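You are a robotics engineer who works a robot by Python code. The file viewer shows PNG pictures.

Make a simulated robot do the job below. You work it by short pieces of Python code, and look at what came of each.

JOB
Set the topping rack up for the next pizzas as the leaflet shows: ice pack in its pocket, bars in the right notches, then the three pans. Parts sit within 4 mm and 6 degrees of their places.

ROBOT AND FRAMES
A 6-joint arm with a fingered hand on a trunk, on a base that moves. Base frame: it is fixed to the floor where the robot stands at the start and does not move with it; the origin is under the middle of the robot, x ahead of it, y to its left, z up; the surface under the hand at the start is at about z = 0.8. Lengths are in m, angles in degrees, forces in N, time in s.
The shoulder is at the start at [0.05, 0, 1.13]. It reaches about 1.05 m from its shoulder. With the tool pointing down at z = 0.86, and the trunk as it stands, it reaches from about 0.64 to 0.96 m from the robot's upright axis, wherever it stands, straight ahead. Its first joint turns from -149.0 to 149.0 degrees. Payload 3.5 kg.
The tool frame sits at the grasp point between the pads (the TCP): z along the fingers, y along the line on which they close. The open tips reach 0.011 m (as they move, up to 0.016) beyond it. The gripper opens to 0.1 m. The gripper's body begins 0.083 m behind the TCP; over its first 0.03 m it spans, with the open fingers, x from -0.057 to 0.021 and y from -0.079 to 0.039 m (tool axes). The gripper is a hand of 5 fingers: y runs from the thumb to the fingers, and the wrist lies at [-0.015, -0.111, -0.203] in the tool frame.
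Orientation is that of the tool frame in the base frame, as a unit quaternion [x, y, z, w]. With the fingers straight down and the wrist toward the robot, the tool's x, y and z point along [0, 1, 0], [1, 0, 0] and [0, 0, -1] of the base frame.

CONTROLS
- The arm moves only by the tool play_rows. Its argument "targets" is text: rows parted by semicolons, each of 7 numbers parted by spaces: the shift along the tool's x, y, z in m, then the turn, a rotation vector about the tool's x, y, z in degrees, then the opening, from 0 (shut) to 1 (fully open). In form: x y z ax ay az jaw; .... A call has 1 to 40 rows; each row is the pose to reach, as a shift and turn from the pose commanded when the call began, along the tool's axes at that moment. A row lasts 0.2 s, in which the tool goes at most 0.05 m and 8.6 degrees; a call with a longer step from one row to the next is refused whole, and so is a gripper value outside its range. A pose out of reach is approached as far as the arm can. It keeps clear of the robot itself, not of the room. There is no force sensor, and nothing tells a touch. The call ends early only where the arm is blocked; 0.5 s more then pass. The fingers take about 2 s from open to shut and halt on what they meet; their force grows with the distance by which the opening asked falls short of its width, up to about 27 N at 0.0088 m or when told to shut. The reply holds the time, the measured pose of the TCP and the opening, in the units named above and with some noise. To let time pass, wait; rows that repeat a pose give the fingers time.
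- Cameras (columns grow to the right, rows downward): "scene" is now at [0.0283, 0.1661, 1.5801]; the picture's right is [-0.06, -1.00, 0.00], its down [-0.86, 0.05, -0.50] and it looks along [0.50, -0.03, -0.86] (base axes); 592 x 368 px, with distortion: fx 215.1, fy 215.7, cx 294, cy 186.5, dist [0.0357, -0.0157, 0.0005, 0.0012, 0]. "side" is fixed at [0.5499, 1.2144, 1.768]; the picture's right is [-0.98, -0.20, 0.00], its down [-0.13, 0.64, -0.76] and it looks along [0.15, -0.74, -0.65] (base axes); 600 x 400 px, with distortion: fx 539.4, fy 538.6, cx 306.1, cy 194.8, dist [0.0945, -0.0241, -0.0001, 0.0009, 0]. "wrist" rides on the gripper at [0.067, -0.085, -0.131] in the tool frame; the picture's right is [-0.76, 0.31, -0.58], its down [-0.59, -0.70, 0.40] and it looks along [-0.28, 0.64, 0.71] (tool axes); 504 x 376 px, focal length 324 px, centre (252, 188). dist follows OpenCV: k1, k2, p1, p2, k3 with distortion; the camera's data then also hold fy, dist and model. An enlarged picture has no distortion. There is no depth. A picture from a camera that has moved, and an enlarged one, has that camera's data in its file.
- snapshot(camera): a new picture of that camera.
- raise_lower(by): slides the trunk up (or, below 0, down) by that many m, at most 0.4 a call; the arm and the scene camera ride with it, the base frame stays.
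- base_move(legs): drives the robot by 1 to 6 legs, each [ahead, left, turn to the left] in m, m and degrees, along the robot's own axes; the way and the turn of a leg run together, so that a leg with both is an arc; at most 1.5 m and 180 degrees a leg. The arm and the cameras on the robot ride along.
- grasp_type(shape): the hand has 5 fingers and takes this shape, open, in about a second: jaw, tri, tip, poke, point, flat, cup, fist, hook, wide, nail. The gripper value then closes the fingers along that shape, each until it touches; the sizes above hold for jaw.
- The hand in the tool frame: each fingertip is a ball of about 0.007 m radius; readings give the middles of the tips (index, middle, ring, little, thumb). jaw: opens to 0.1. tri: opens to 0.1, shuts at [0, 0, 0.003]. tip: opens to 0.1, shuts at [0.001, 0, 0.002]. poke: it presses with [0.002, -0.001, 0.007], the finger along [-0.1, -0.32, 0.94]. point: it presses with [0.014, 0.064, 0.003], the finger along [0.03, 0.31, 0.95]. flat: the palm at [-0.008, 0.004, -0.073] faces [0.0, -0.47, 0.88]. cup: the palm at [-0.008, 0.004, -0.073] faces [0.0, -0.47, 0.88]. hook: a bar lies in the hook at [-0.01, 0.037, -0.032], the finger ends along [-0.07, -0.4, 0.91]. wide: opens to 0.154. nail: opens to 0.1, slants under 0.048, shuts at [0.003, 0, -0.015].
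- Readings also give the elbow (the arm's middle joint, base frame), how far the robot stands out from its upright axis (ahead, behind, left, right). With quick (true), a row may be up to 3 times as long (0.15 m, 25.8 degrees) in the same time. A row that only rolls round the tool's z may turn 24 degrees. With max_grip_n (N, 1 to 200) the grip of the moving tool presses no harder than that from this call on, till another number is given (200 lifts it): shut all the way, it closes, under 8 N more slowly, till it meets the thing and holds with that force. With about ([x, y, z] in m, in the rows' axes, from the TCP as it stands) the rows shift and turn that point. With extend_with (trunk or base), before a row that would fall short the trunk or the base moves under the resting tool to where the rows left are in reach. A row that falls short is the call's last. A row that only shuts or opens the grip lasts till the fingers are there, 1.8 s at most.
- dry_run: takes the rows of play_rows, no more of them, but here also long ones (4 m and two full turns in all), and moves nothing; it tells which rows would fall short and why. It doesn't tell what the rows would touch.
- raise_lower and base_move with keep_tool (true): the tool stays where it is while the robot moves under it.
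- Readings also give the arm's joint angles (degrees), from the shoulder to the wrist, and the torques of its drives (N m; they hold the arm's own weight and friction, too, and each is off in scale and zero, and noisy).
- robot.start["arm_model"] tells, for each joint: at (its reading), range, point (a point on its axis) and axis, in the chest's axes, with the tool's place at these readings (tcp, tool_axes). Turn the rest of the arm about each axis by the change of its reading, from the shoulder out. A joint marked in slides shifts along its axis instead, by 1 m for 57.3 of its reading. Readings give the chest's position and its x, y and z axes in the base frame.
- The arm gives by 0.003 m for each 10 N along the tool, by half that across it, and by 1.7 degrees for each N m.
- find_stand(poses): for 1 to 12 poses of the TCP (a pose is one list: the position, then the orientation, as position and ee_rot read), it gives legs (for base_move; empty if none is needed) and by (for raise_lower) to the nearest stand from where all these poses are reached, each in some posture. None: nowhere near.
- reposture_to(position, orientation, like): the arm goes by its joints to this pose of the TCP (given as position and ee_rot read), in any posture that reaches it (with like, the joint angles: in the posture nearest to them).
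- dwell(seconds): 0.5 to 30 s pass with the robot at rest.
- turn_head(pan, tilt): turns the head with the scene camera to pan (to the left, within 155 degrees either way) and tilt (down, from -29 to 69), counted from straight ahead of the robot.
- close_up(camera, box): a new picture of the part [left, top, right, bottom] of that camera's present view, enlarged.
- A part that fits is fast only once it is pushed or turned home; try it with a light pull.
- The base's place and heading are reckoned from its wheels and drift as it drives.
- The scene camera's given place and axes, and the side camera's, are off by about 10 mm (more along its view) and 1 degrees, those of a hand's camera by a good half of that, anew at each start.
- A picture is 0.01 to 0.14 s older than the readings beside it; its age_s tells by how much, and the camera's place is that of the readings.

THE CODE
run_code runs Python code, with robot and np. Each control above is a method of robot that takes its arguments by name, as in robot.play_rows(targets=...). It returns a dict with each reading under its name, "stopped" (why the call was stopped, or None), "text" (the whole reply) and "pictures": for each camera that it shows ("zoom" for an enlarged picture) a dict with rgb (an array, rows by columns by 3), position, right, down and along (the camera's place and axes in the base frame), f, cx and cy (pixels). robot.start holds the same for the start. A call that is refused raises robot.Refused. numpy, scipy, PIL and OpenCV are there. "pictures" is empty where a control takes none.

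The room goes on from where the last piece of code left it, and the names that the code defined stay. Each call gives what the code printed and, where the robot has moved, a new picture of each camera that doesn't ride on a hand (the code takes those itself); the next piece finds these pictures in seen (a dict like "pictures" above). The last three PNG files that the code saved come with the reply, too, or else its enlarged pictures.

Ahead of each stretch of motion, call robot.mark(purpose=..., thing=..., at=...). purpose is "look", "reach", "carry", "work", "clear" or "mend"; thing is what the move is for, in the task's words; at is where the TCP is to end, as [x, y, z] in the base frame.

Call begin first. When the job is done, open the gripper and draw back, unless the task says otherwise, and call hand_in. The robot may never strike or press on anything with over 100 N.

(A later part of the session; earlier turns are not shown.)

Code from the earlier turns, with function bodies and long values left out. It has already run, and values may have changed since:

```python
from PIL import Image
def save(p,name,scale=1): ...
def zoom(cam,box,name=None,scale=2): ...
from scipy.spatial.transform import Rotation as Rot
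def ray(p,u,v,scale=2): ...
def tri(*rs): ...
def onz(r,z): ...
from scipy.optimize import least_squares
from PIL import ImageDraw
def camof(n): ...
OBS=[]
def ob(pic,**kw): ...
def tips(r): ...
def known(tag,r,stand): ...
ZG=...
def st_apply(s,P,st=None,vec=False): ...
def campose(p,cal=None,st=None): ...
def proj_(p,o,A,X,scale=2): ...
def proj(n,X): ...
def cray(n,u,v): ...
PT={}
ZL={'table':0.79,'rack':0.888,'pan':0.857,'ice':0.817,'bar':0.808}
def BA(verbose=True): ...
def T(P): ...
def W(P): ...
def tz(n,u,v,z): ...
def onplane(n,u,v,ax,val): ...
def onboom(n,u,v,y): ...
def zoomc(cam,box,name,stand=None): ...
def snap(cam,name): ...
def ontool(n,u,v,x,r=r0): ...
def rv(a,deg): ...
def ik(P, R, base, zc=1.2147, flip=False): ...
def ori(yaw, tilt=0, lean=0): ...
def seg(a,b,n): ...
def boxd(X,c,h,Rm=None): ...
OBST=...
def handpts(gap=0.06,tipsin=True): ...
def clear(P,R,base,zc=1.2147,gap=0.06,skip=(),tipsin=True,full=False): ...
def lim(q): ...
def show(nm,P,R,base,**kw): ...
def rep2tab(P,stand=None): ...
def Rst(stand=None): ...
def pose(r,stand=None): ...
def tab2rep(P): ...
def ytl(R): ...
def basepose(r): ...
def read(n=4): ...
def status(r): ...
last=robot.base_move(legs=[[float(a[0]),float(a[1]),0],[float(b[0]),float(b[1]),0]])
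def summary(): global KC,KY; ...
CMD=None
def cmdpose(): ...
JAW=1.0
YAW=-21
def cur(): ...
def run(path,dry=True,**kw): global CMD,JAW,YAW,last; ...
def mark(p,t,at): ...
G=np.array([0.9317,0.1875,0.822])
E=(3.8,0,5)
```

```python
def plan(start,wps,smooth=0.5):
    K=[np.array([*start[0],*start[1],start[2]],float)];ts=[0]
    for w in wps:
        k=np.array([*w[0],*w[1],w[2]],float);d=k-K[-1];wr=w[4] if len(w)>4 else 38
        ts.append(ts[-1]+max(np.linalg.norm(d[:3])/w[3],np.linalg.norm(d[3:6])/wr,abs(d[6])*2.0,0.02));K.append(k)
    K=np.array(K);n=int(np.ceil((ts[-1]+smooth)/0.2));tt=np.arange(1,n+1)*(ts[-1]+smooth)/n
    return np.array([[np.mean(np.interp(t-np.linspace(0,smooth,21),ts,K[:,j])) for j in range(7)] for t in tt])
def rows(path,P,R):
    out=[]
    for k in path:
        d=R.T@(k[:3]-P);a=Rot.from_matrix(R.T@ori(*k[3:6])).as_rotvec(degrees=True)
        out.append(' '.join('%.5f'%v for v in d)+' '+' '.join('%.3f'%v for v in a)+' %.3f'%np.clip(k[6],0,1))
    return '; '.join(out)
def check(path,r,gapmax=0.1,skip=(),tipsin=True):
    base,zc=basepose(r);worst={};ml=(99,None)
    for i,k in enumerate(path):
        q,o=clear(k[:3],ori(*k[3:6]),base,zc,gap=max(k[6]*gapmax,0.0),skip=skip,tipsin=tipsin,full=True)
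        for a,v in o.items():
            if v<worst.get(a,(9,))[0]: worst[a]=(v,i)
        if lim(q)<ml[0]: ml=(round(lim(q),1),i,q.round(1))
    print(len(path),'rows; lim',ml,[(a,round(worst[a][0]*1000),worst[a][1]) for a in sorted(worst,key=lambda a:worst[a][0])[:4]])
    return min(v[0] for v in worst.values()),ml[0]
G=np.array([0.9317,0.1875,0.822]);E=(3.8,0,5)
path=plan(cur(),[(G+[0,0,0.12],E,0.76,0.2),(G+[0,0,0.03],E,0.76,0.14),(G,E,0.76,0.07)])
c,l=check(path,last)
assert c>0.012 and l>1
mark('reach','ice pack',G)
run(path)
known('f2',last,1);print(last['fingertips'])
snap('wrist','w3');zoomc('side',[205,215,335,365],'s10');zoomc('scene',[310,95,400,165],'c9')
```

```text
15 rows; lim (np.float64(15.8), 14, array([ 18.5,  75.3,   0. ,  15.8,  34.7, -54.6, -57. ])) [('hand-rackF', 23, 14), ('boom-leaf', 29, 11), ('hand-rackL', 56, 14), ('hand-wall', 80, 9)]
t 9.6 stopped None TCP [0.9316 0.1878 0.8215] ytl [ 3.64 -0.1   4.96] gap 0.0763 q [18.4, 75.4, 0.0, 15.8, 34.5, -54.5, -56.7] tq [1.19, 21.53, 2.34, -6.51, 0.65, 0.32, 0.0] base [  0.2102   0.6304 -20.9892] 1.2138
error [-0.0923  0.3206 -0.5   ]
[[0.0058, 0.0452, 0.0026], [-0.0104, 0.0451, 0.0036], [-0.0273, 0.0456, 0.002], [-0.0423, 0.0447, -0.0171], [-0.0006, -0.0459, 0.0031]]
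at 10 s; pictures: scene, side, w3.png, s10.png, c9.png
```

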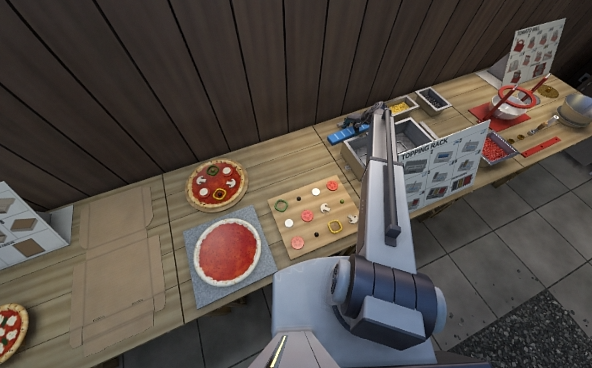

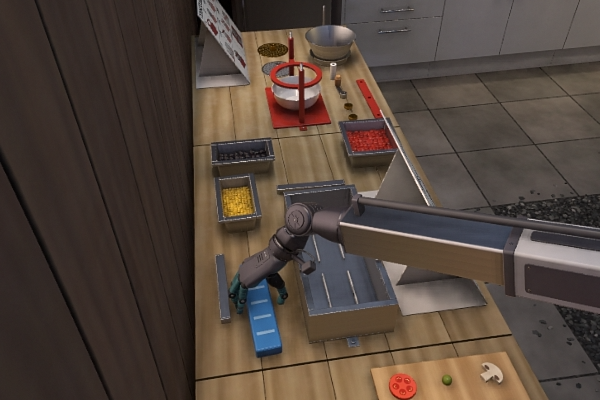

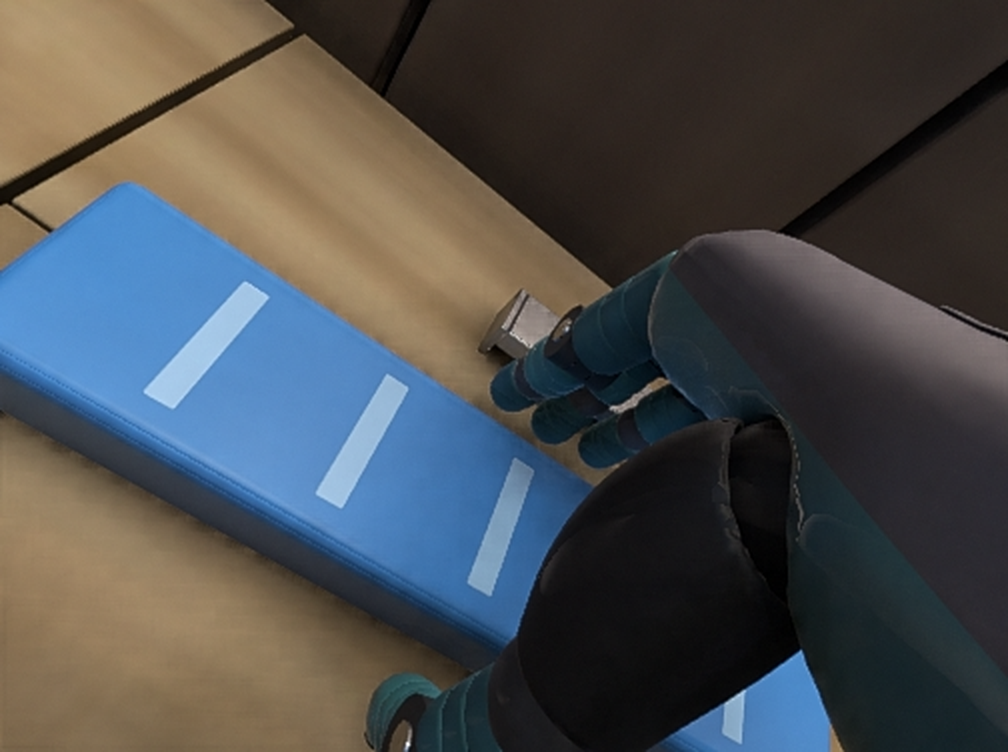

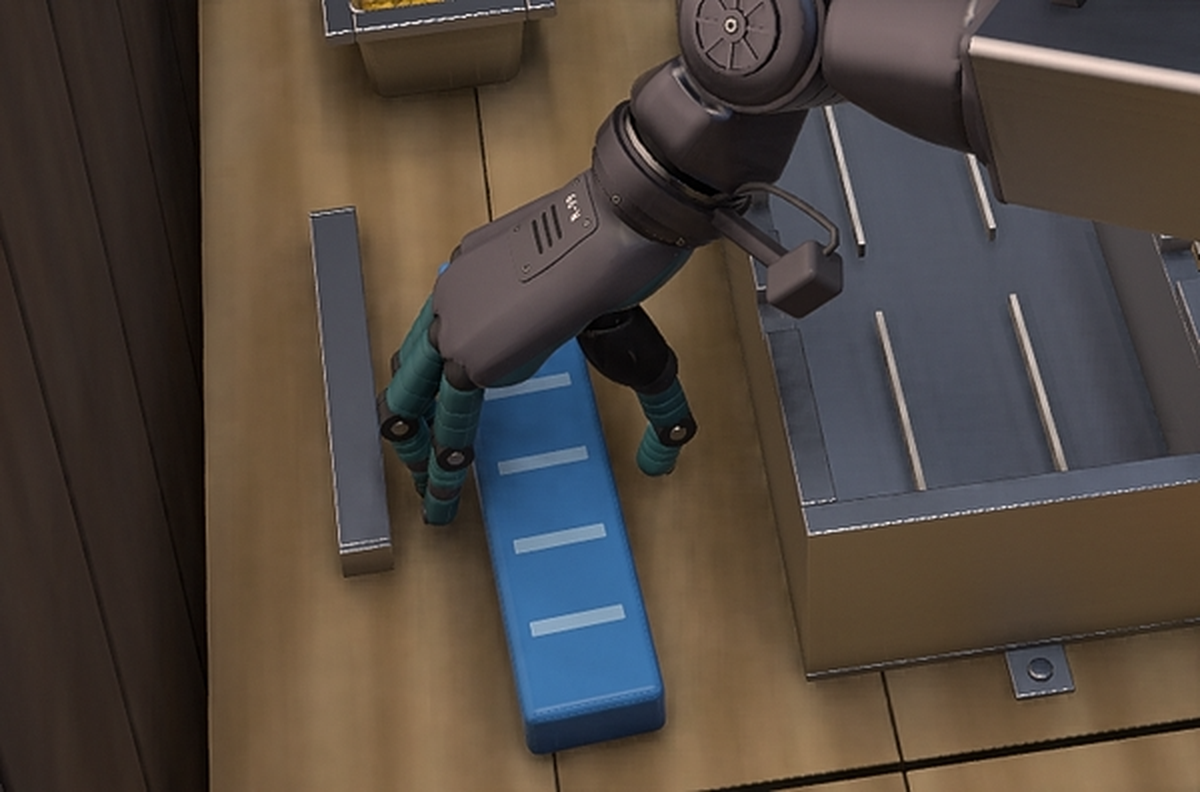

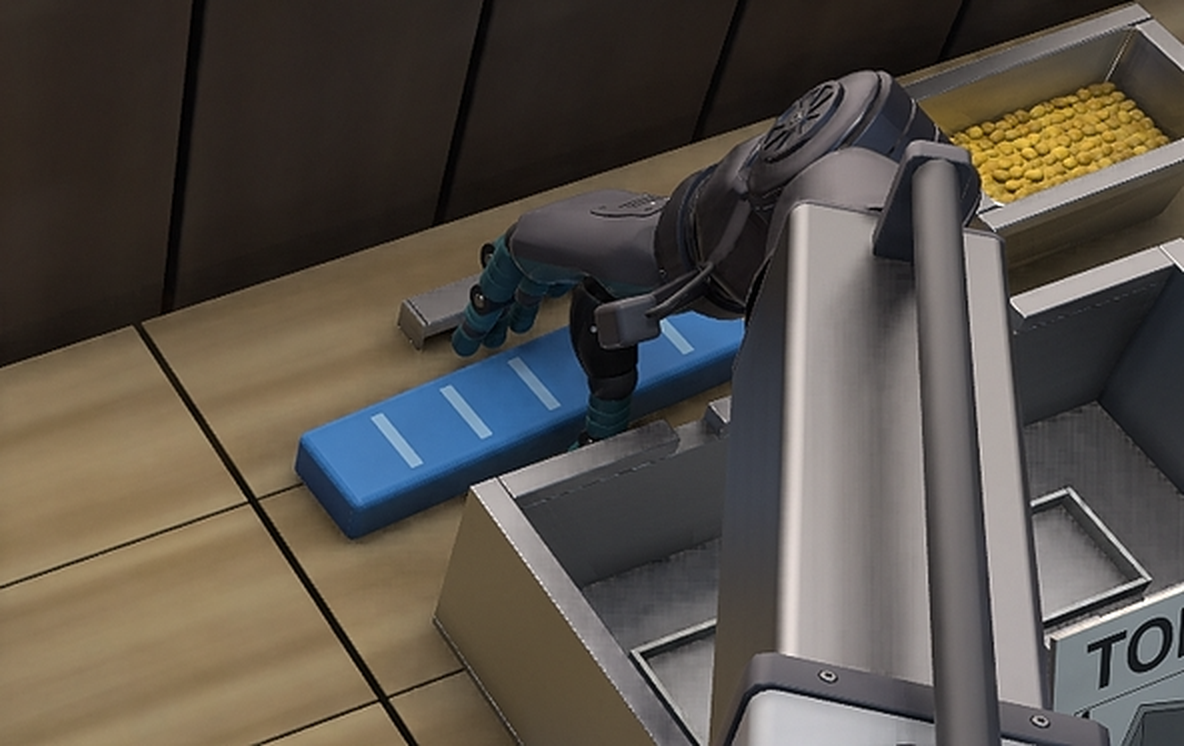

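```python
ob('w3',i5FL=(245,280,3),i5FR=(270,295,3),i5NL=(143,391,3),i5NR=(172,410,3),i3FL=(514,457,3),i3FR=(534,469,3),i3NL=(467,582,3),i3NR=(490,597,3),b1FL=(523,289,3),b1NLb=(484,353,3),T7=(0,196,5),f2i=(511,390,3),f2m=(553,422,3),f2r=(598,447,3),f2t=(405,712,5))
ob('s10',f2i=(440,508,2.5),f2t=(656,459,2.5))
ob('c9',kFL=(469,488),kFR=(1180,237),i5FL=(371,417),i5NR=(424,464),i3FL=(507,361),i3NR=(561,406),cFR=(1135,2),pFL=(629,651),pFR=(1069,486),pNR=(1153,581),T6=(384,698),f2i=(464,342,3),b1FL=(404,299))
s,idx,off=BA();summary();status(last)
P,R=pose(last)
print('pack centre in tool',R.T@(np.mean([T(PT[k]) for k in('i5FL','i1FR','i5NL','i1NR')],0)-P))
zi=ZL['ice']
def toolpt(X,r=None):
    P,R=pose(r or last);return R.T@(np.array(X)-P)
def overlay(n,polys,name='ov.png',col=(0,255,0)):
    im=Image.open(n+'.png').convert('RGB');d=ImageDraw.Draw(im)
    for pl in polys:
        uv=proj(n,W(np.array(pl,float)))
        if len(uv)==1: d.ellipse([uv[0,0]-3,uv[0,1]-3,uv[0,0]+3,uv[0,1]+3],outline=col)
        else: d.line([tuple(x) for x in uv],fill=col,width=1)
    im.save(name)
def rect(c,yaw,dx,dy,z): return [np.array([c[0],c[1],z])+rv([0,0,1],yaw)@[a*dx/2,b*dy/2,0] for a,b in((1,1),(1,-1),(-1,-1),(-1,1),(1,1))]
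c=np.mean([T(PT[k]) for k in('i5FL','i1FR','i5NL','i1NR')],0)
overlay('s7',[rect(c,3.85,0.053,0.239,zi-0.002),rect(c,3.85,0.053,0.239,ZL['table']+0.002)])
```

```text
resid h2.png f0t [ 4.4 -9.7]
  resid c8.png T3 [-4.7  0.6]
cost 63.36879850505162 285
scene [-0.8815 -0.4664 -5.9682] [-0.2051 -0.5188 -0.4782]
side [-0.7675 -0.6455 -5.1083] [ 0.0651 -0.0378  0.0165]
wrist [ 6.9197 -4.9121  2.3189] [ 0.0682 -0.1434 -0.1747]
{0: (array([0., 0.]), np.float64(0.0)), 1: (array([ 1.8394, -2.7929]), np.float64(-0.053372410874396814))} {'table': np.float64(0.8008625621997161), 'rack': np.float64(0.8950359159865671), 'pan': np.float64(0.8649997966043712), 'ice': np.float64(0.8282806637935516), 'bar': np.float64(0.8172195658592512), 'rail': np.float64(0.8129973204676207)}
rack centre [0.75   0.0987 0.895 ] yaw -0.020409551706717582 L 0.3834876619480473 W 0.1816993611005526
notches [np.float64(0.17959730666310791), np.float64(0.12552554107812805), np.float64(0.07169835961965922), np.float64(0.017696104518846203)]
pocket [array([0.7809, 0.2229, 0.813 ]), array([0.7181, 0.2225, 0.813 ]), array([ 0.7813, -0.0264,  0.813 ]), array([ 0.7181, -0.0268,  0.8129])]
ice [0.9335 0.1867 0.8283] yaw 3.88 3.67 dY 0.1667 dX 0.0367
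b1 [1.0111 0.1159 0.8172] yaw 1.54 -0.55 dY 0.1902 dX 0.0199
b2 [ 0.752  -0.203   0.8172] yaw -3.29 -1.75 dY 0.02 dX 0.1902
o [ 0.9288 -0.3285  0.865 ] yaw -0.42 -0.41 dY 0.1054 dX 0.1749
c [ 0.9578 -0.1316  0.865 ] yaw 1.47 1.14 dY 0.1751 dX 0.1058
r [ 0.551  -0.3416  0.865 ] yaw -2.09 -2.09 dY 0.1746 dX 0.16
t 9.6 stopped None TCP [0.9328 0.1892 0.8215] ytl [ 3.65 -0.1   4.96] gap 0.0763 q [18.4, 75.4, 0.0, 15.8, 34.5, -54.5, -56.7] tq [1.19, 21.53, 2.34, -6.51, 0.65, 0.32, 0.0] base [  0.2113   0.6317 -20.9801] 1.2138
pack centre in tool [-0.0019  0.0006 -0.007 ]
at 10 s; pictures: ov.png
```

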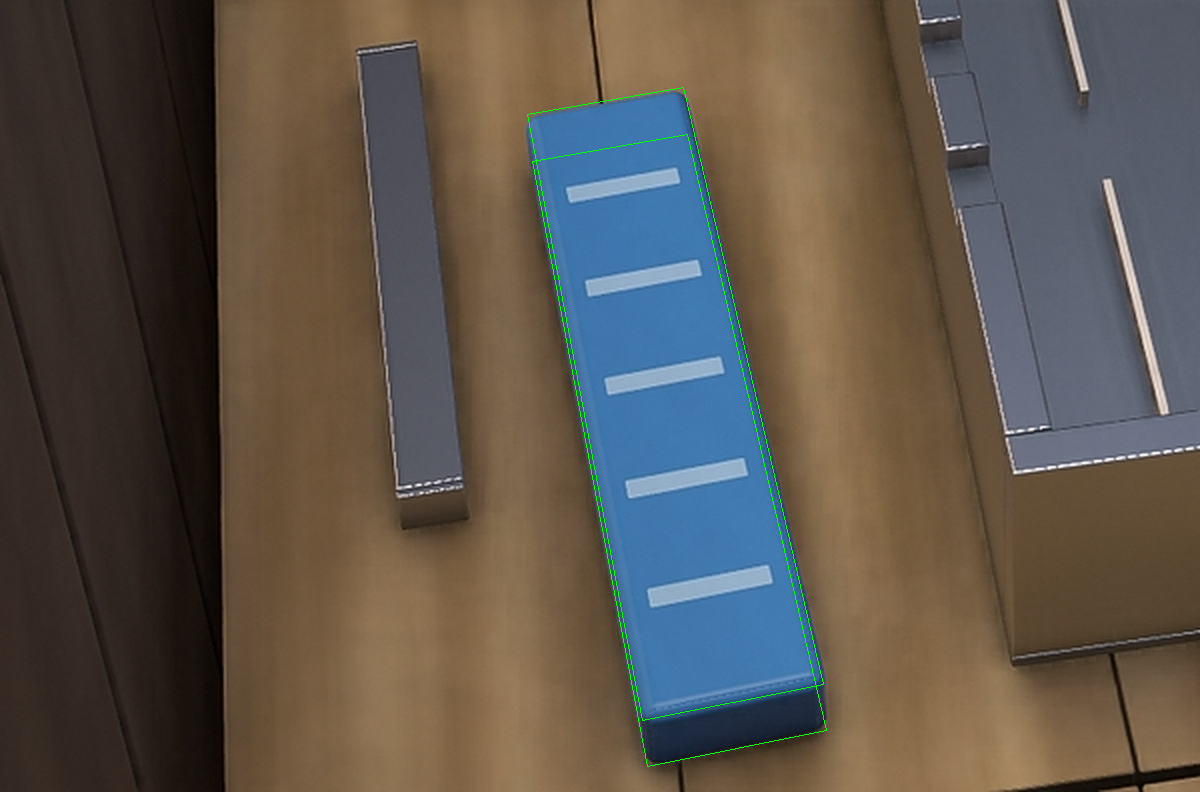

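```python
OBST['rackF'][0][:2]=[0.8339,0.0987];OBST['rackN'][0][:2]=[0.6661,0.0987];OBST['rackL'][0][:2]=[0.75,0.2835];OBST['rackR'][0][:2]=[0.75,-0.086]
OBST['leaf'][0][1]+=0.001
def grip(j,**kw):
    global last,JAW
    last=robot.play_rows(targets='0 0 0 0 0 0 %.3f'%j,**kw);JAW=j;status(last);print(last['fingertips']);return last
P,e,_=cur()
H=np.array([0.75,0.0965,0.848]);E2=(-180,0,5)
path=plan((P,e,0),[(P+[0,0,0.04],e,0,0.08),(P+[-0.005,0,0.115],e,0,0.16),((0.79,0.125,0.955),(-100,0,5),0,0.2,40),((0.75,0.0965,0.945),(-172,0,5),0,0.2,40),((0.75,0.0965,0.92),E2,0,0.1),(H,E2,0,0.1)])
path[:,6]=0.54;c,l=check(path,last);path[:,6]=0
assert c>0.012 and l>1
grip(0)
assert 0.045<last['finger_gap']<0.058
mark('carry','ice pack',H)
run(path);print(last['fingertips'])
snap('wrist','w4');zoomc('side',[270,195,410,335],'s11');zoomc('scene',[335,110,435,185],'c10')
```

```text
35 rows; lim (np.float64(6.1), 34, array([  17.8,   77.9,    0. ,   17.8,  -26.4, -104.4,  142.3])) [('hand-rackN', 19, 33), ('hand-rackF', 23, 32), ('boom-leaf', 30, 2), ('hand-rackL', 59, 0)]
t 11.7 stopped None TCP [0.9331 0.1888 0.8217] ytl [ 3.8  -0.05  5.06] gap 0.0439 q [18.4, 75.4, 0.0, 15.8, 34.5, -54.7, -56.8] tq [0.85, 22.01, 2.24, -5.76, 0.54, 0.26, 0.16] base [  0.2112   0.6317 -20.9801] 1.2138
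[[0.0066, 0.0305, 0.0042], [-0.0109, 0.0307, 0.004], [-0.0285, 0.0309, -0.0009], [-0.0428, 0.0274, -0.0118], [0.0008, -0.0324, 0.0022]]
Traceback (most recent call last):
  File "code24", line 12, in <module>
    assert 0.045<last['finger_gap']<0.058
           ^^^^^^^^^^^^^^^^^^^^^^^^^^^^^^
AssertionError
at 12 s; pictures: scene, side
```

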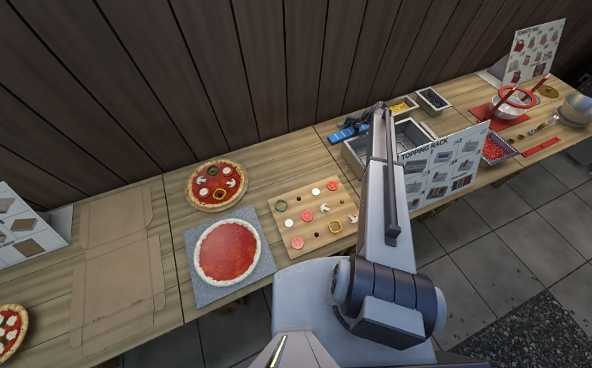

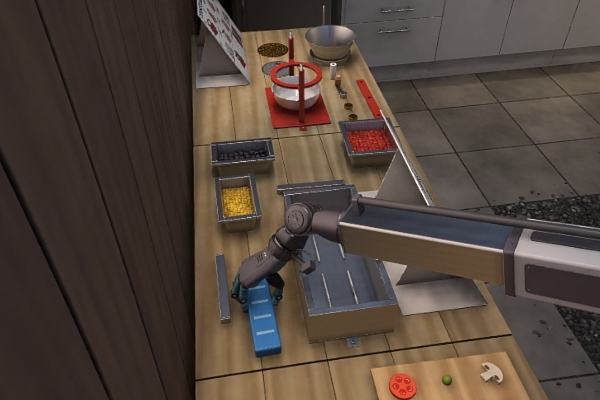

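```python
snap('wrist','w4');zoomc('side',[215,245,305,360],'s11')
overlay('s11',[rect(c0:=np.mean([T(PT[k]) for k in('i5FL','i1FR','i5NL','i1NR')],0),3.85,0.053,0.239,ZL['ice']-0.002)])
```

```text
at 12 s; pictures: w4.png, s11.png, ov.png
```

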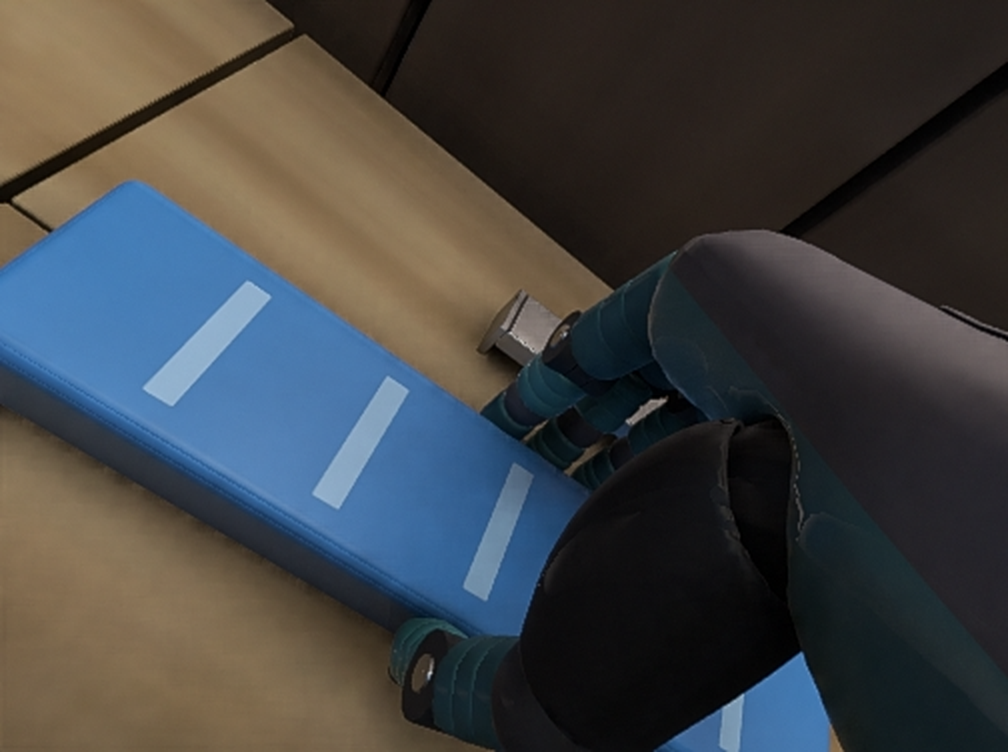

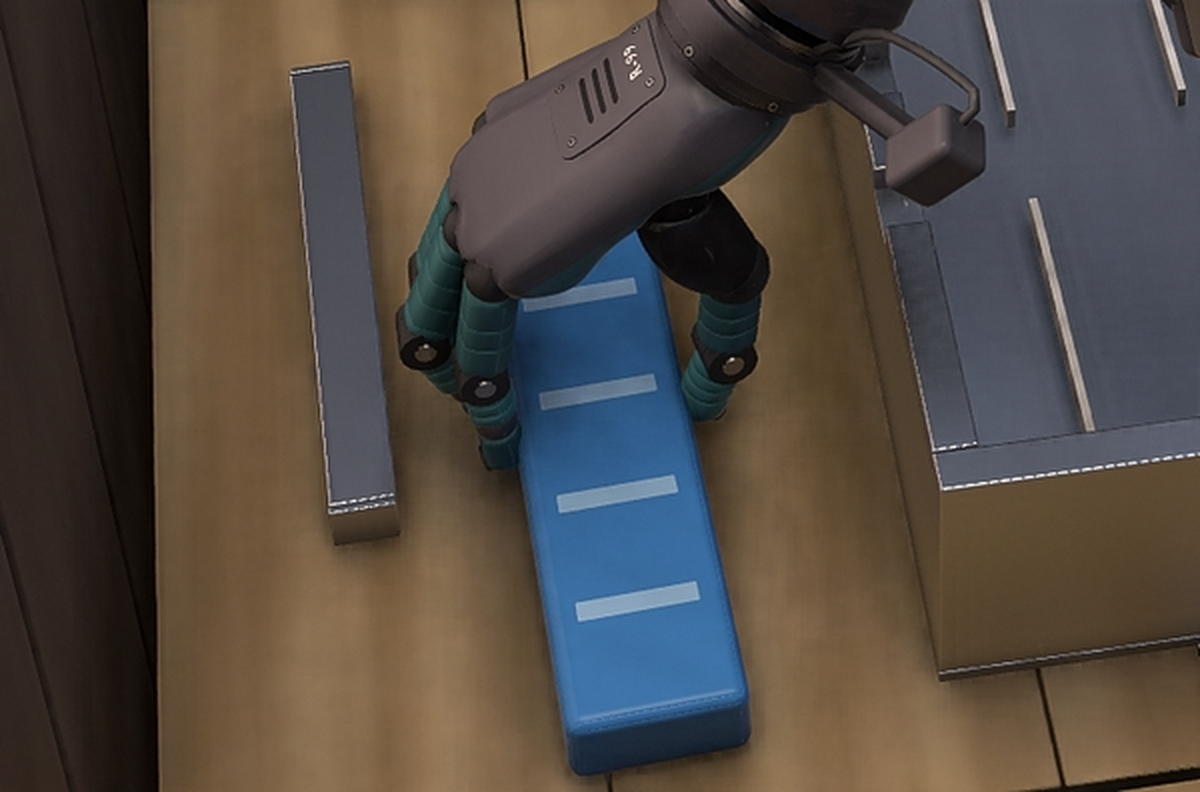

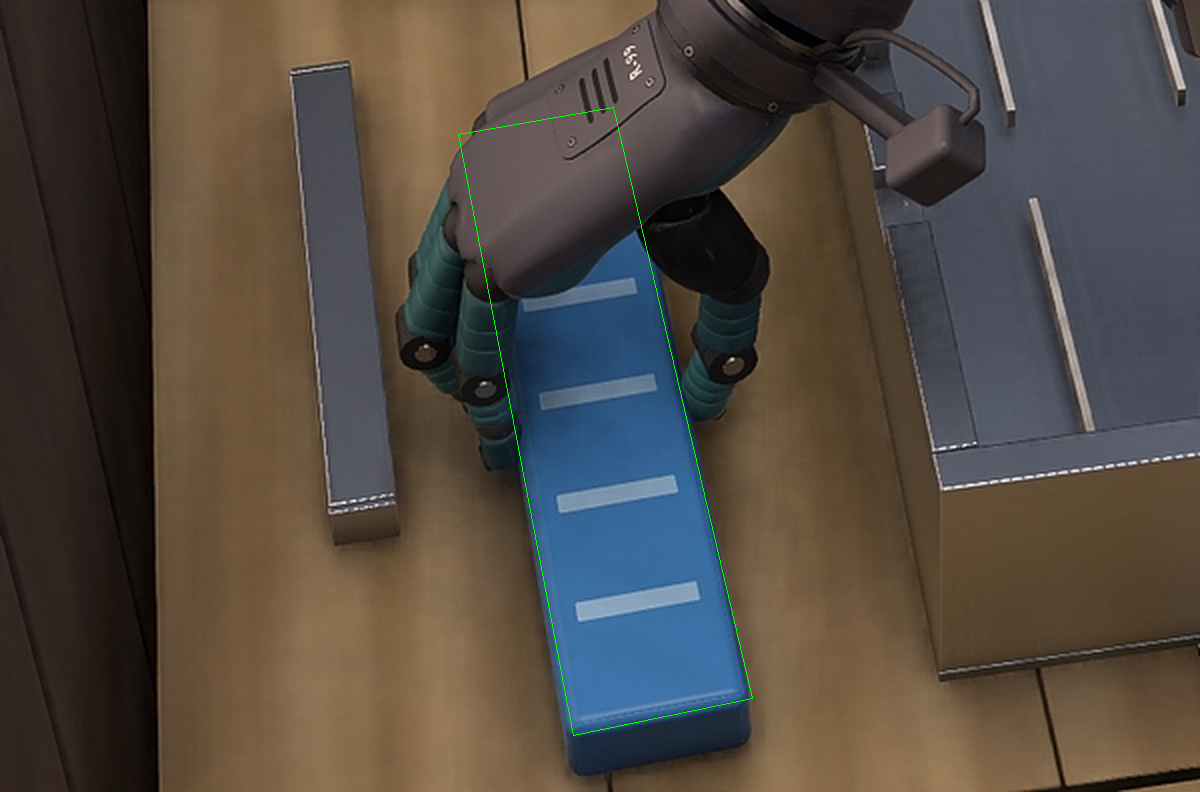

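```python
mark('carry','ice pack',H)
run(path);print(last['fingertips'])
snap('wrist','w5');zoomc('side',[270,195,410,335],'s12');zoomc('scene',[335,110,435,185],'c10')
```

```text
DRY: would fall short: row 30, 31, 32, 33, 34, 35 (row 30: joint 3, 5 at its end (1 is at the shoulder); short by 0.005 m and 96.0 degrees; another posture of the arm reaches the last pose; with extend_with the robot looks for a place from which the rows are in reach)
fingertips at the last pose, as now bent (base frame): [[0.636, 0.348, 0.844], [0.63, 0.364, 0.843], [0.624, 0.38, 0.845], [0.621, 0.396, 0.856], [0.694, 0.376, 0.845]]
[[0.0066, 0.0305, 0.0042], [-0.0109, 0.0307, 0.004], [-0.0285, 0.0309, -0.0009], [-0.0428, 0.0274, -0.0118], [0.0008, -0.0324, 0.0022]]
at 12 s; pictures: scene, side, w5.png, s12.png, c10.png
```

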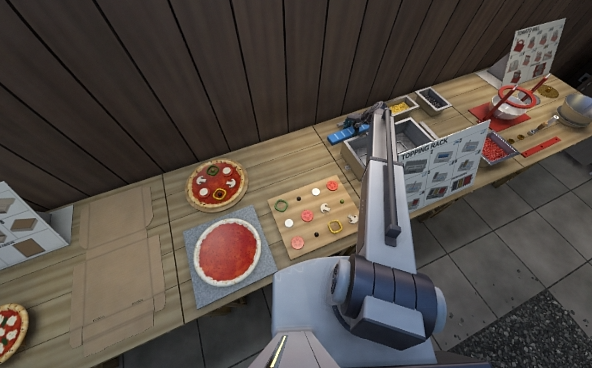

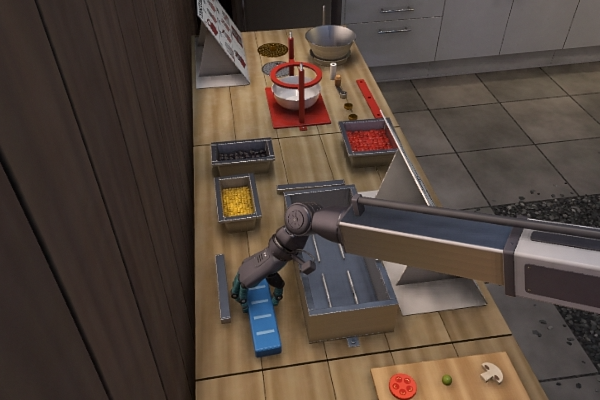

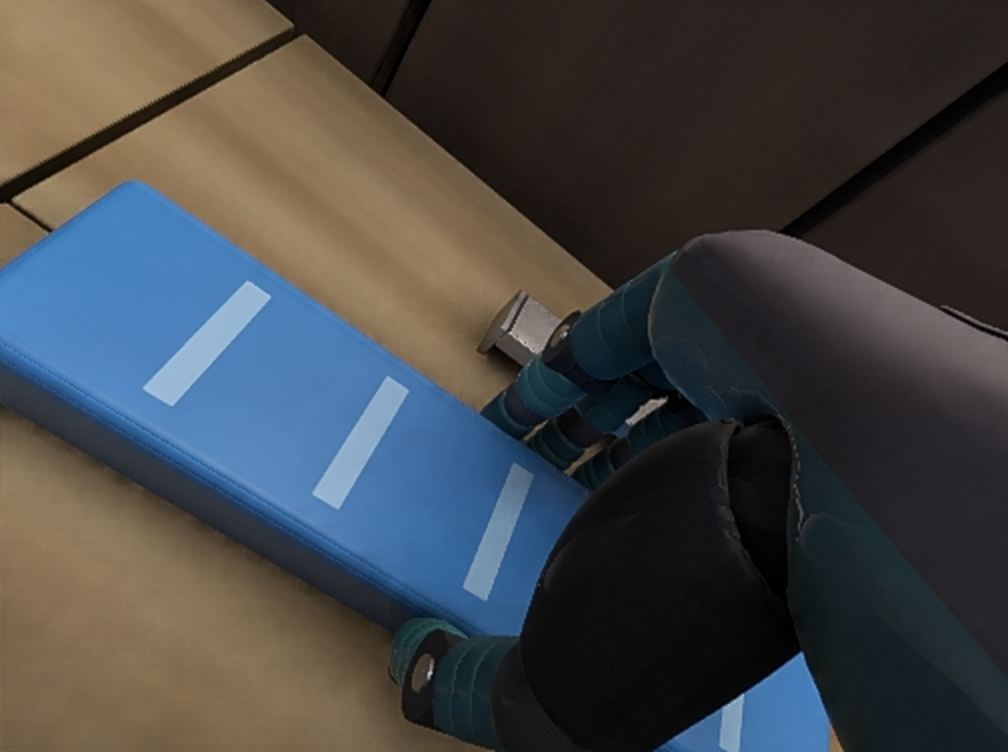

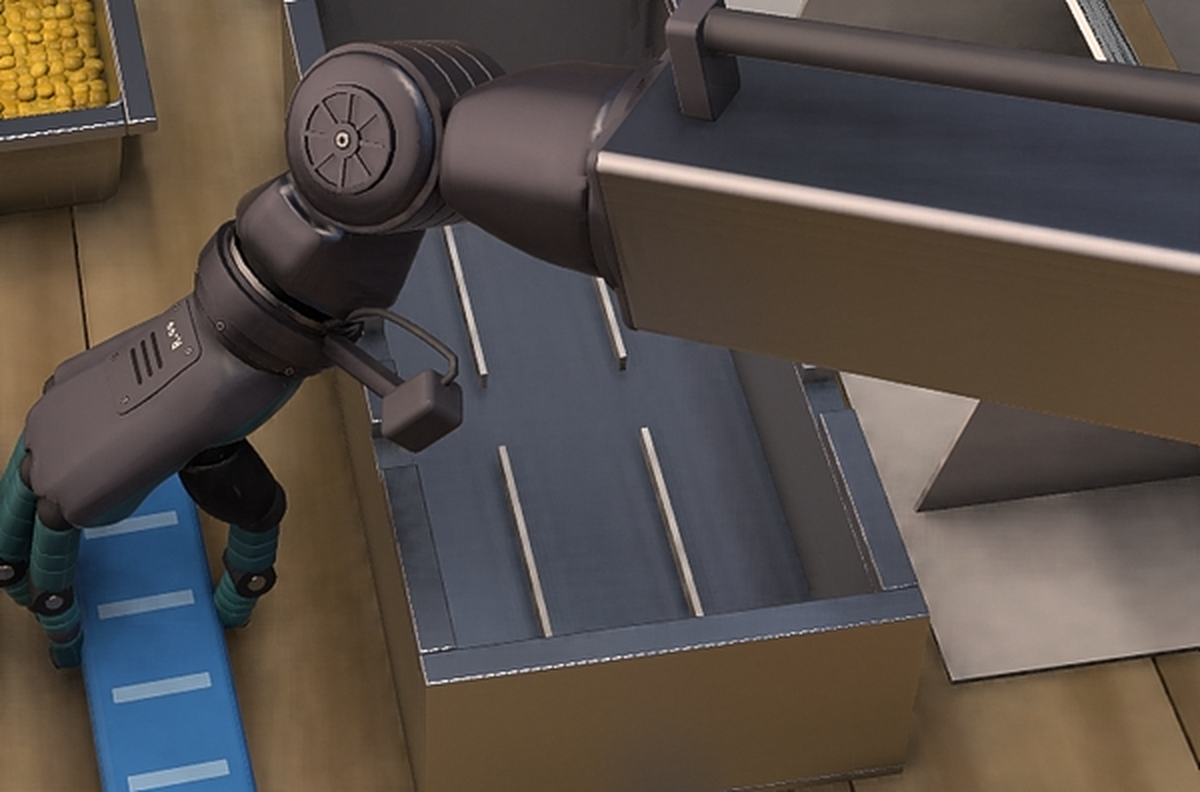

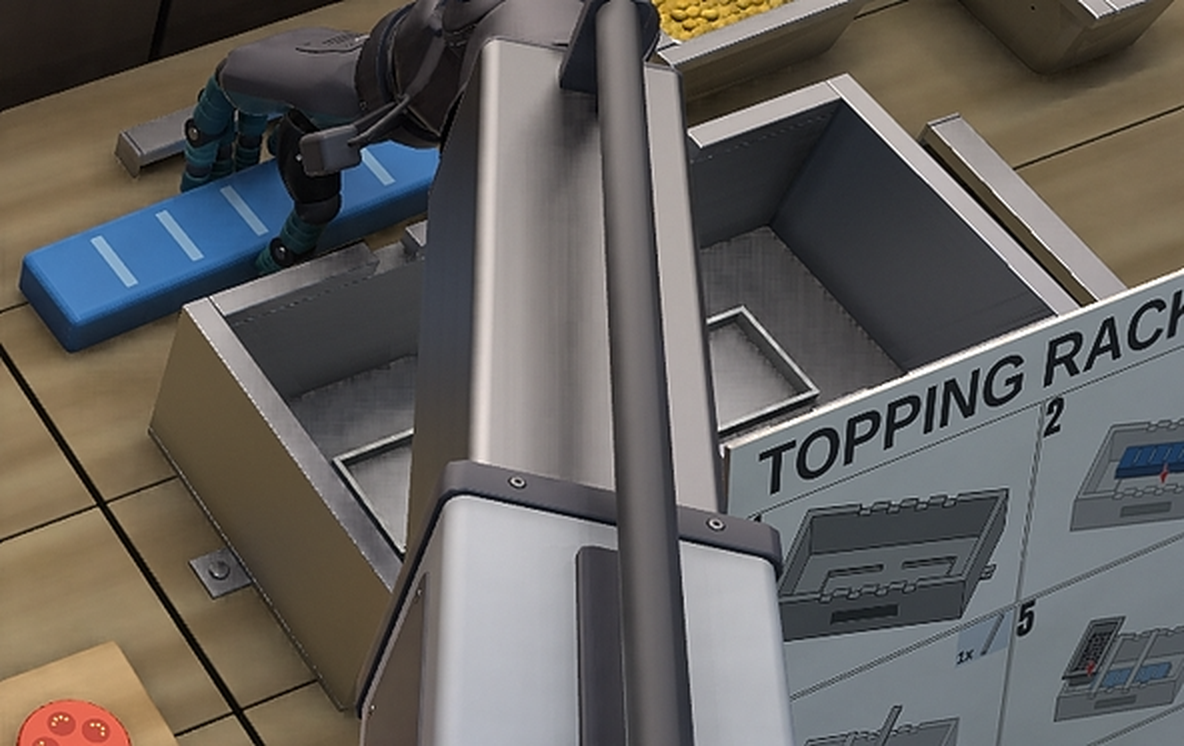

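```python
def rows(path,P,R):
    out=[];prev=np.zeros(3)
    for k in path:
        d=R.T@(k[:3]-P);a=Rot.from_matrix(R.T@ori(*k[3:6])).as_rotvec(degrees=True)
        n=np.linalg.norm(a)
        if n>90 and a@prev<0: a=a-360*a/n
        prev=a
        out.append(' '.join('%.5f'%v for v in d)+' '+' '.join('%.3f'%v for v in a)+' %.3f'%np.clip(k[6],0,1))
    return '; '.join(out)
t=rows(path,*cmdpose());print('\n'.join(t.split('; ')[26:]))
print(robot.dry_run(targets=t)['text'])
```

```text
-0.06392 -0.18063 -0.13097 -14.129 0.000 161.501 0.000
-0.06672 -0.18487 -0.12893 -14.801 -0.000 169.182 0.000
-0.06913 -0.18757 -0.12054 -15.418 0.000 176.223 0.000
-0.07109 -0.18857 -0.10521 -15.828 0.000 180.913 0.000
-0.07279 -0.18858 -0.08579 -16.006 0.000 182.945 0.000
-0.07450 -0.18858 -0.06633 -16.020 0.000 183.110 0.000
-0.07607 -0.18858 -0.04829 -16.020 0.000 183.110 0.000
-0.07706 -0.18858 -0.03696 -16.020 0.000 183.110 0.000
-0.07742 -0.18858 -0.03287 -16.020 0.000 183.110 0.000
every row is in reach
fingertips at the last pose, as now bent (base frame): [[0.636, 0.348, 0.844], [0.63, 0.364, 0.843], [0.624, 0.38, 0.845], [0.621, 0.396, 0.856], [0.694, 0.376, 0.845]]
at 12 s; pictures: scene, side
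```

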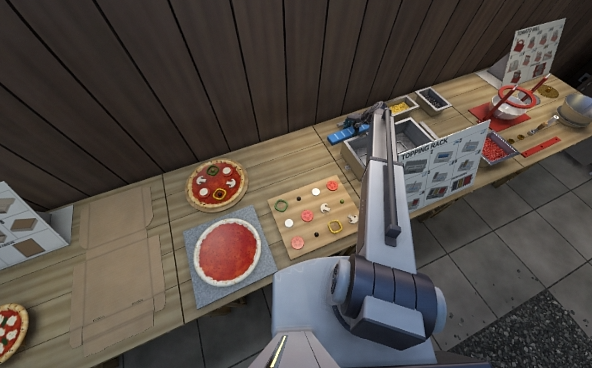

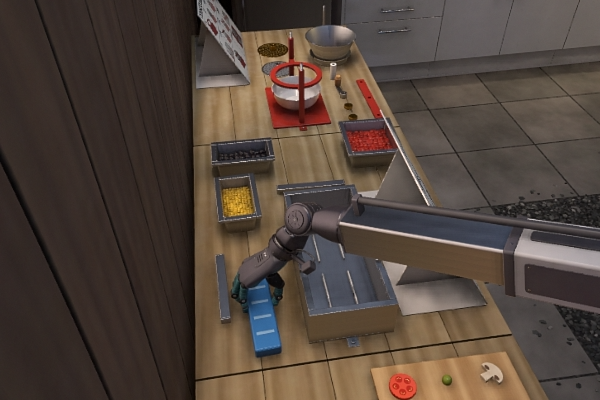

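```python
run(path);print(last['fingertips'])
snap('wrist','w5');zoomc('side',[270,195,410,335],'s12');zoomc('scene',[335,110,435,185],'c10')
```

```text
t 19.2 stopped None TCP [0.7497 0.0961 0.8488] ytl [-179.87    0.28    5.08] gap 0.0419 q [17.9, 77.9, 0.0, 17.7, -26.5, -104.1, 142.3] tq [1.09, 24.52, 2.15, -6.41, -0.91, -1.07, 0.02] base [  0.2114   0.6313 -20.9801] 1.2138
error [-0.2572 -0.4107  0.8   ]
[[0.0066, 0.0305, 0.0042], [-0.0109, 0.0307, 0.004], [-0.0267, 0.0312, -0.0008], [-0.0428, 0.0274, -0.0118], [-0.0004, -0.0333, 0.0033]]
at 19 s; pictures: scene, side, w5.png, s12.png, c10.png
```

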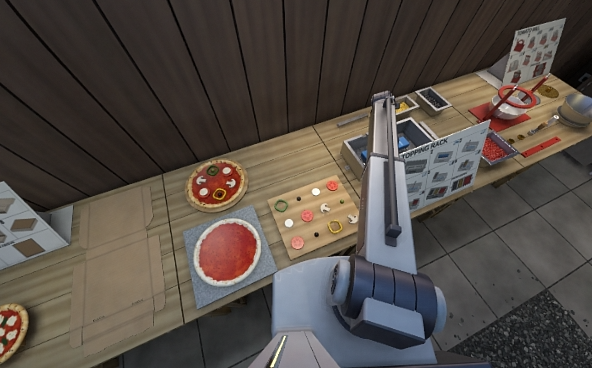

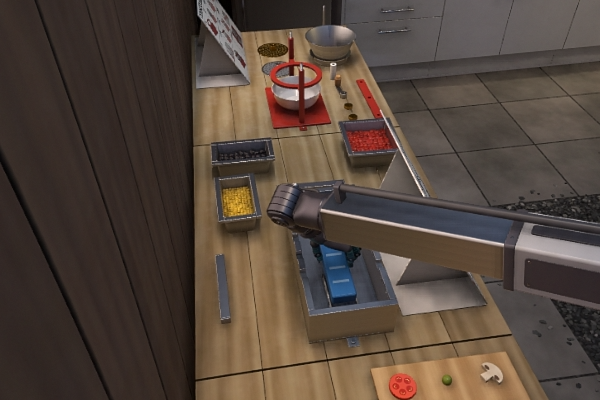

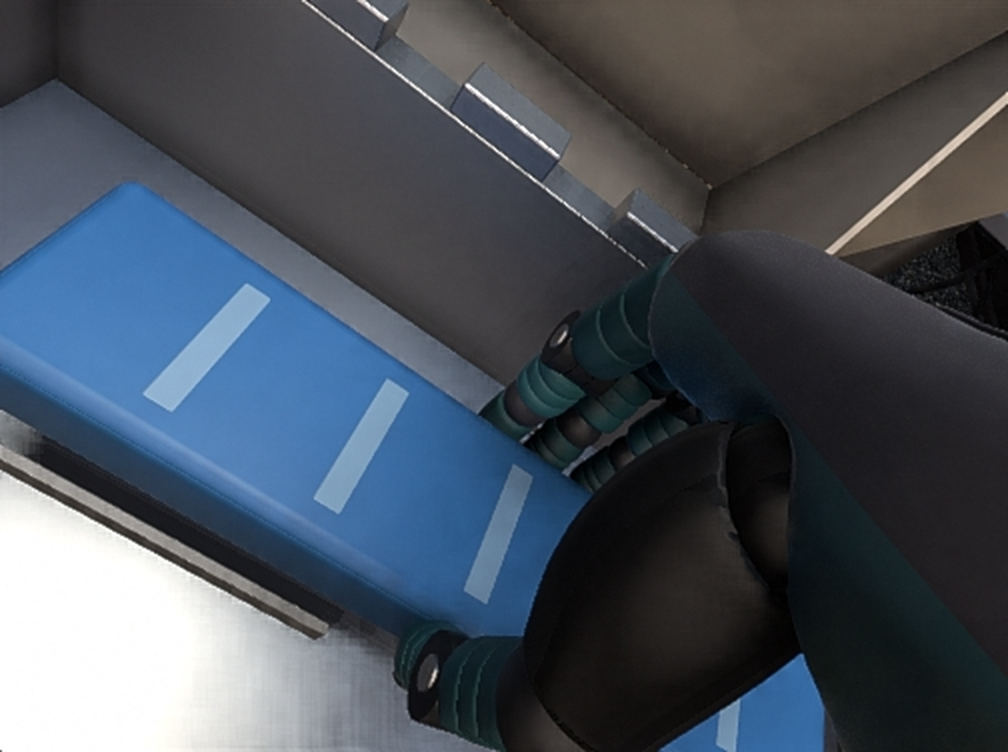

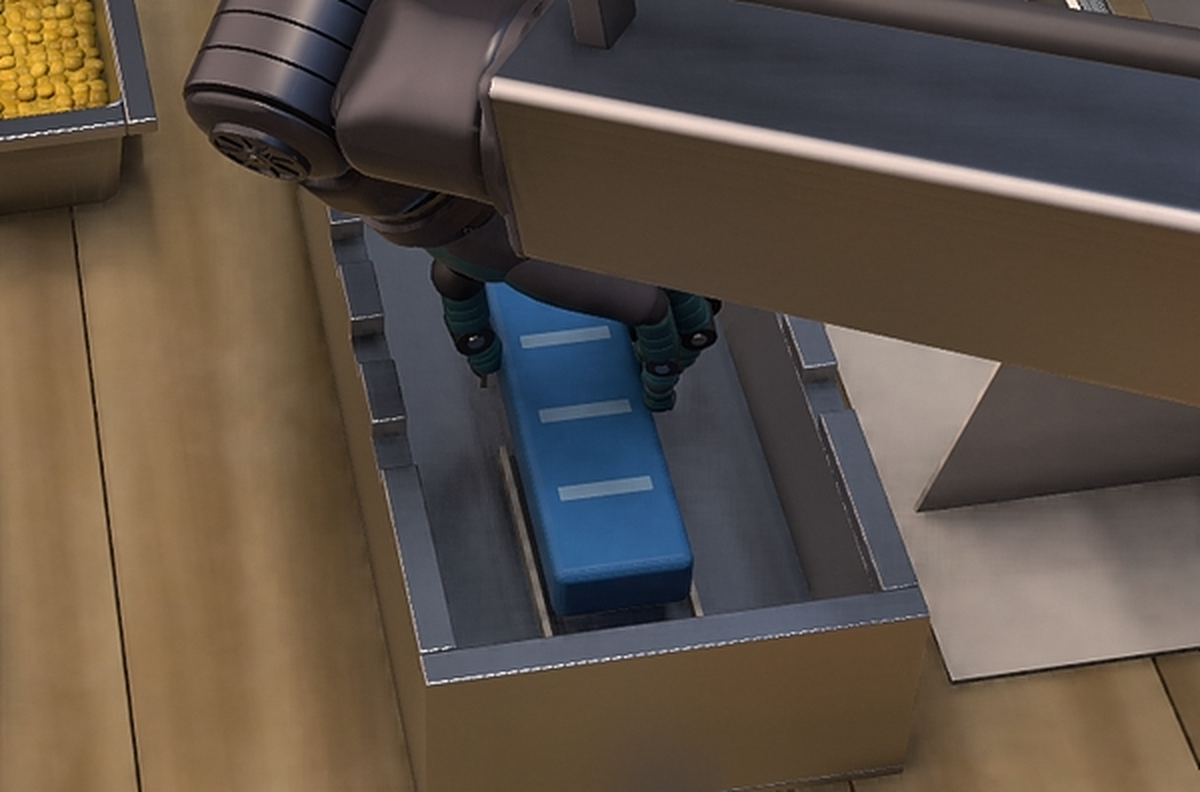

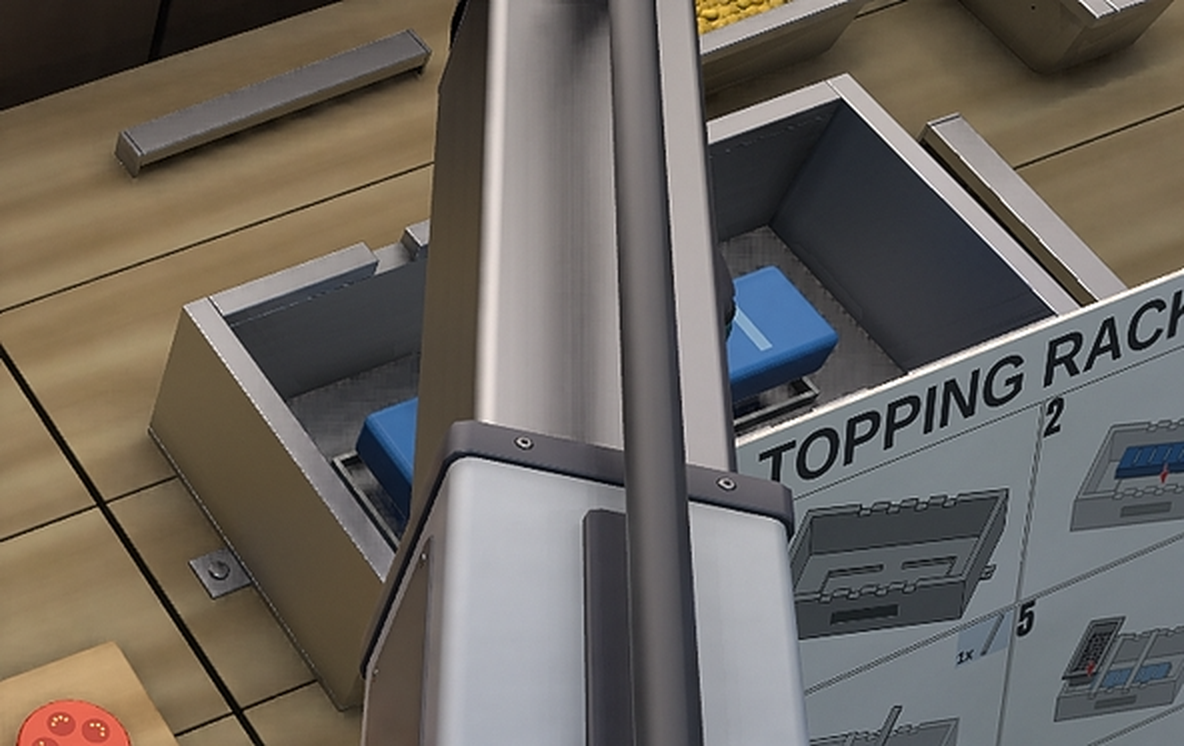

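```python
ob('s5',m4Ro=(851,306),m4Ri=(805,312),m4Lo=(874,366),m4Li=(826,372),m3Ro=(902,441),m3Ri=(852,448),m3Lo=(925,504),m3Li=(876,510),m2Ro=(954,586),m2Lo=(978,651),m1Ro=(1011,739),flNR=(720,344))
ob('w5',m4Lo=(483,63,3),m3Ro=(571,136,3),m4Li=(466,83,3),m3Ri=(559,158,3),m3Lo=(637,189,3),m3Li=(626,210,3),m4Ri=(388,18,3),flNR=(57,78,3))
ob('c10',kFL=(184,305),kFR=(847,73),b2FR=(961,113),b2FL=(928,123),b1FL=(121,131),b1FR=(410,29),b1NR=(431,50),b1NLb=(134,179),T6=(102,504))
ZG['rack']+=[k for k in set(o[1] for o in OBS) if k[0]=='m' and k[1].isdigit()]
s,idx,off=BA();summary();status(last)
def fitpose(model,obs,x0,prior=None):
    # model: name->xyz ; obs: list (pic,name,u,v); x0: xyz + euler zyx (deg) in table frame
    def res(x):
        Rm=Rot.from_euler('ZYX',x[3:],degrees=True);o=[]
        for n,k,u,v in obs: o+=list((proj(n,W(x[:3]+Rm.apply(model[k])))[0]-[u,v])/(3 if n[0]=='w' else 1.5))
        if prior is not None: o+=list((x-x0)/prior)
        return np.array(o)
    x0=np.array(x0,float);s=least_squares(res,x0,x_scale=[.001]*3+[.5]*3)
    print('pose',s.x,'sd',np.sqrt(np.diag(np.linalg.inv(s.jac.T@s.jac))),'max res',np.abs(s.fun).max().round(1));return s.x
ICE={'i%d%s%s'%(i,f,l):np.array([0.01835*(1 if f=='F' else -1),(i-3)*0.04+0.0035*(1 if l=='L' else -1),0]) for i in range(1,6) for f in'FN' for l in'LR'}
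def mk(pic,**kw): return [(pic,k,*uv) for k,uv in kw.items()]
o1=mk('w5',i5FL=(245,283),i5FR=(270,298),i5NL=(143,395),i5NR=(171,412),i4FL=(387,378),i4FR=(410,392),i4NL=(314,498),i4NR=(339,514),i3FL=(513,464),i3FR=(533,476),i3NL=(463,591),i3NR=(486,604))
o2=mk('s12',i1NL=(557,487),i1NR=(560,502),i1FL=(651,476),i1FR=(654,490),i2NL=(538,410),i2NR=(541,423),i2FL=(629,399),i2FR=(632,412),i3NL=(520,336),i3NR=(522,349),i3FL=(608,326),i3FR=(611,338))+mk('c10',i5FR=(760,351),i5FL=(772,346))
x0=[0.75,0.098,0.855,180,0,0]
for o in(o1,o2,o1+o2): xi=fitpose(ICE,o,x0)
print('floor',T(PT['flNR']))
```

```text
resid h2.png f0t [  2.9 -10.2]
  resid c8.png T3 [-5.  1.]
  resid c10.png b2FR [-4.  -0.1]
cost 74.54932079058051 318
scene [ 0.7419 -0.509  -5.7032] [-0.2041 -0.5826 -0.4877]
side [-1.5362 -1.1344 -4.6561] [ 0.0576  0.0012 -0.0086]
wrist [ 6.8472 -4.6963  2.4552] [ 0.0496 -0.1292 -0.166 ]
{0: (array([0., 0.]), np.float64(0.0)), 1: (array([ 1.8877, -3.6677]), np.float64(-0.006284671747270433))} {'table': np.float64(0.8009162433530432), 'rack': np.float64(0.8950789643898043), 'pan': np.float64(0.8650779059952902), 'ice': np.float64(0.8283889465145803), 'bar': np.float64(0.8173248440713737), 'rail': np.float64(0.8135736012022297)}
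rack centre [0.7498 0.0982 0.8951] yaw -0.024879040102046175 L 0.3833484726281899 W 0.18170994328226356
notches [np.float64(0.17914613277042768), np.float64(0.125092767379453), np.float64(0.07128299917321554), np.float64(0.017283133739328507)]
pocket [array([0.7807, 0.2225, 0.8136]), array([0.7178, 0.2222, 0.8136]), array([ 0.7812, -0.0262,  0.8136]), array([ 0.718 , -0.0266,  0.8135])]
ice [0.9333 0.1864 0.8284] yaw 3.89 3.74 dY 0.1666 dX 0.0367
b1 [1.0108 0.1156 0.8173] yaw 1.54 -0.36 dY 0.19 dX 0.0199
b2 [ 0.7516 -0.2034  0.8173] yaw -3.28 -1.81 dY 0.02 dX 0.19
o [ 0.9285 -0.3287  0.8651] yaw -0.44 -0.38 dY 0.1053 dX 0.1748
c [ 0.9575 -0.1318  0.865 ] yaw 1.47 1.22 dY 0.1749 dX 0.1059
r [ 0.5508 -0.3419  0.8651] yaw -2.09 -2.06 dY 0.1744 dX 0.1599
t 19.2 stopped None TCP [0.7499 0.0957 0.8488] ytl [-179.82    0.28    5.08] gap 0.0419 q [17.9, 77.9, 0.0, 17.7, -26.5, -104.1, 142.3] tq [1.09, 24.52, 2.15, -6.41, -0.91, -1.07, 0.02] base [  0.2111   0.6305 -20.933 ] 1.2138
pose [  0.7502   0.0975   0.8521 179.9323  -0.5593   1.4073] sd [0.0005 0.0002 0.001  0.5284 1.2864 1.129 ] max res 0.7
pose [  0.7502   0.0979   0.8526 179.5451  -0.208    0.9603] sd [0.0002 0.001  0.0011 0.3141 0.8774 0.3075] max res 0.9
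pose [  0.7503   0.0975   0.8522 179.6935  -0.2259   0.9575] sd [0.0002 0.0002 0.0003 0.1532 0.6985 0.2457] max res 0.8
floor [ 0.6718 -0.0807  0.8054]
at 19 s; pictures: none, as the robot has not moved
```

```python
P,e,_=cur()
G=P+[-0.0007,0.0006,-0.0195];E=e+[0.3,0,0]
path=plan((P,e,0),[(P+[-0.0007,0.0006,-0.008],E,0,0.04),(G,E,0,0.025)],0.3)
mark('carry','ice pack',G)
run(path,dry=False);print(last['fingertips'])
snap('wrist','w6');zoomc('side',[300,240,380,310],'s13');zoomc('scene',[335,110,435,185],'c11')
```

```text
t 20.4 stopped None TCP [0.7495 0.0971 0.8275] ytl [-179.62    0.01    5.12] gap 0.0419 q [17.8, 76.5, 0.0, 17.9, -26.3, -102.9, 142.8] tq [1.62, 23.1, 2.27, -5.64, -0.7, -0.54, 0.12] base [  0.2109   0.6307 -20.933 ] 1.2138
error [ 0.0393  0.4337 -1.    ]
[[0.0066, 0.0305, 0.0042], [-0.0109, 0.0307, 0.004], [-0.0267, 0.0312, -0.0008], [-0.0428, 0.0274, -0.0118], [-0.0004, -0.0333, 0.0033]]
at 20 s; pictures: scene, side, w6.png, s13.png, c11.png
```

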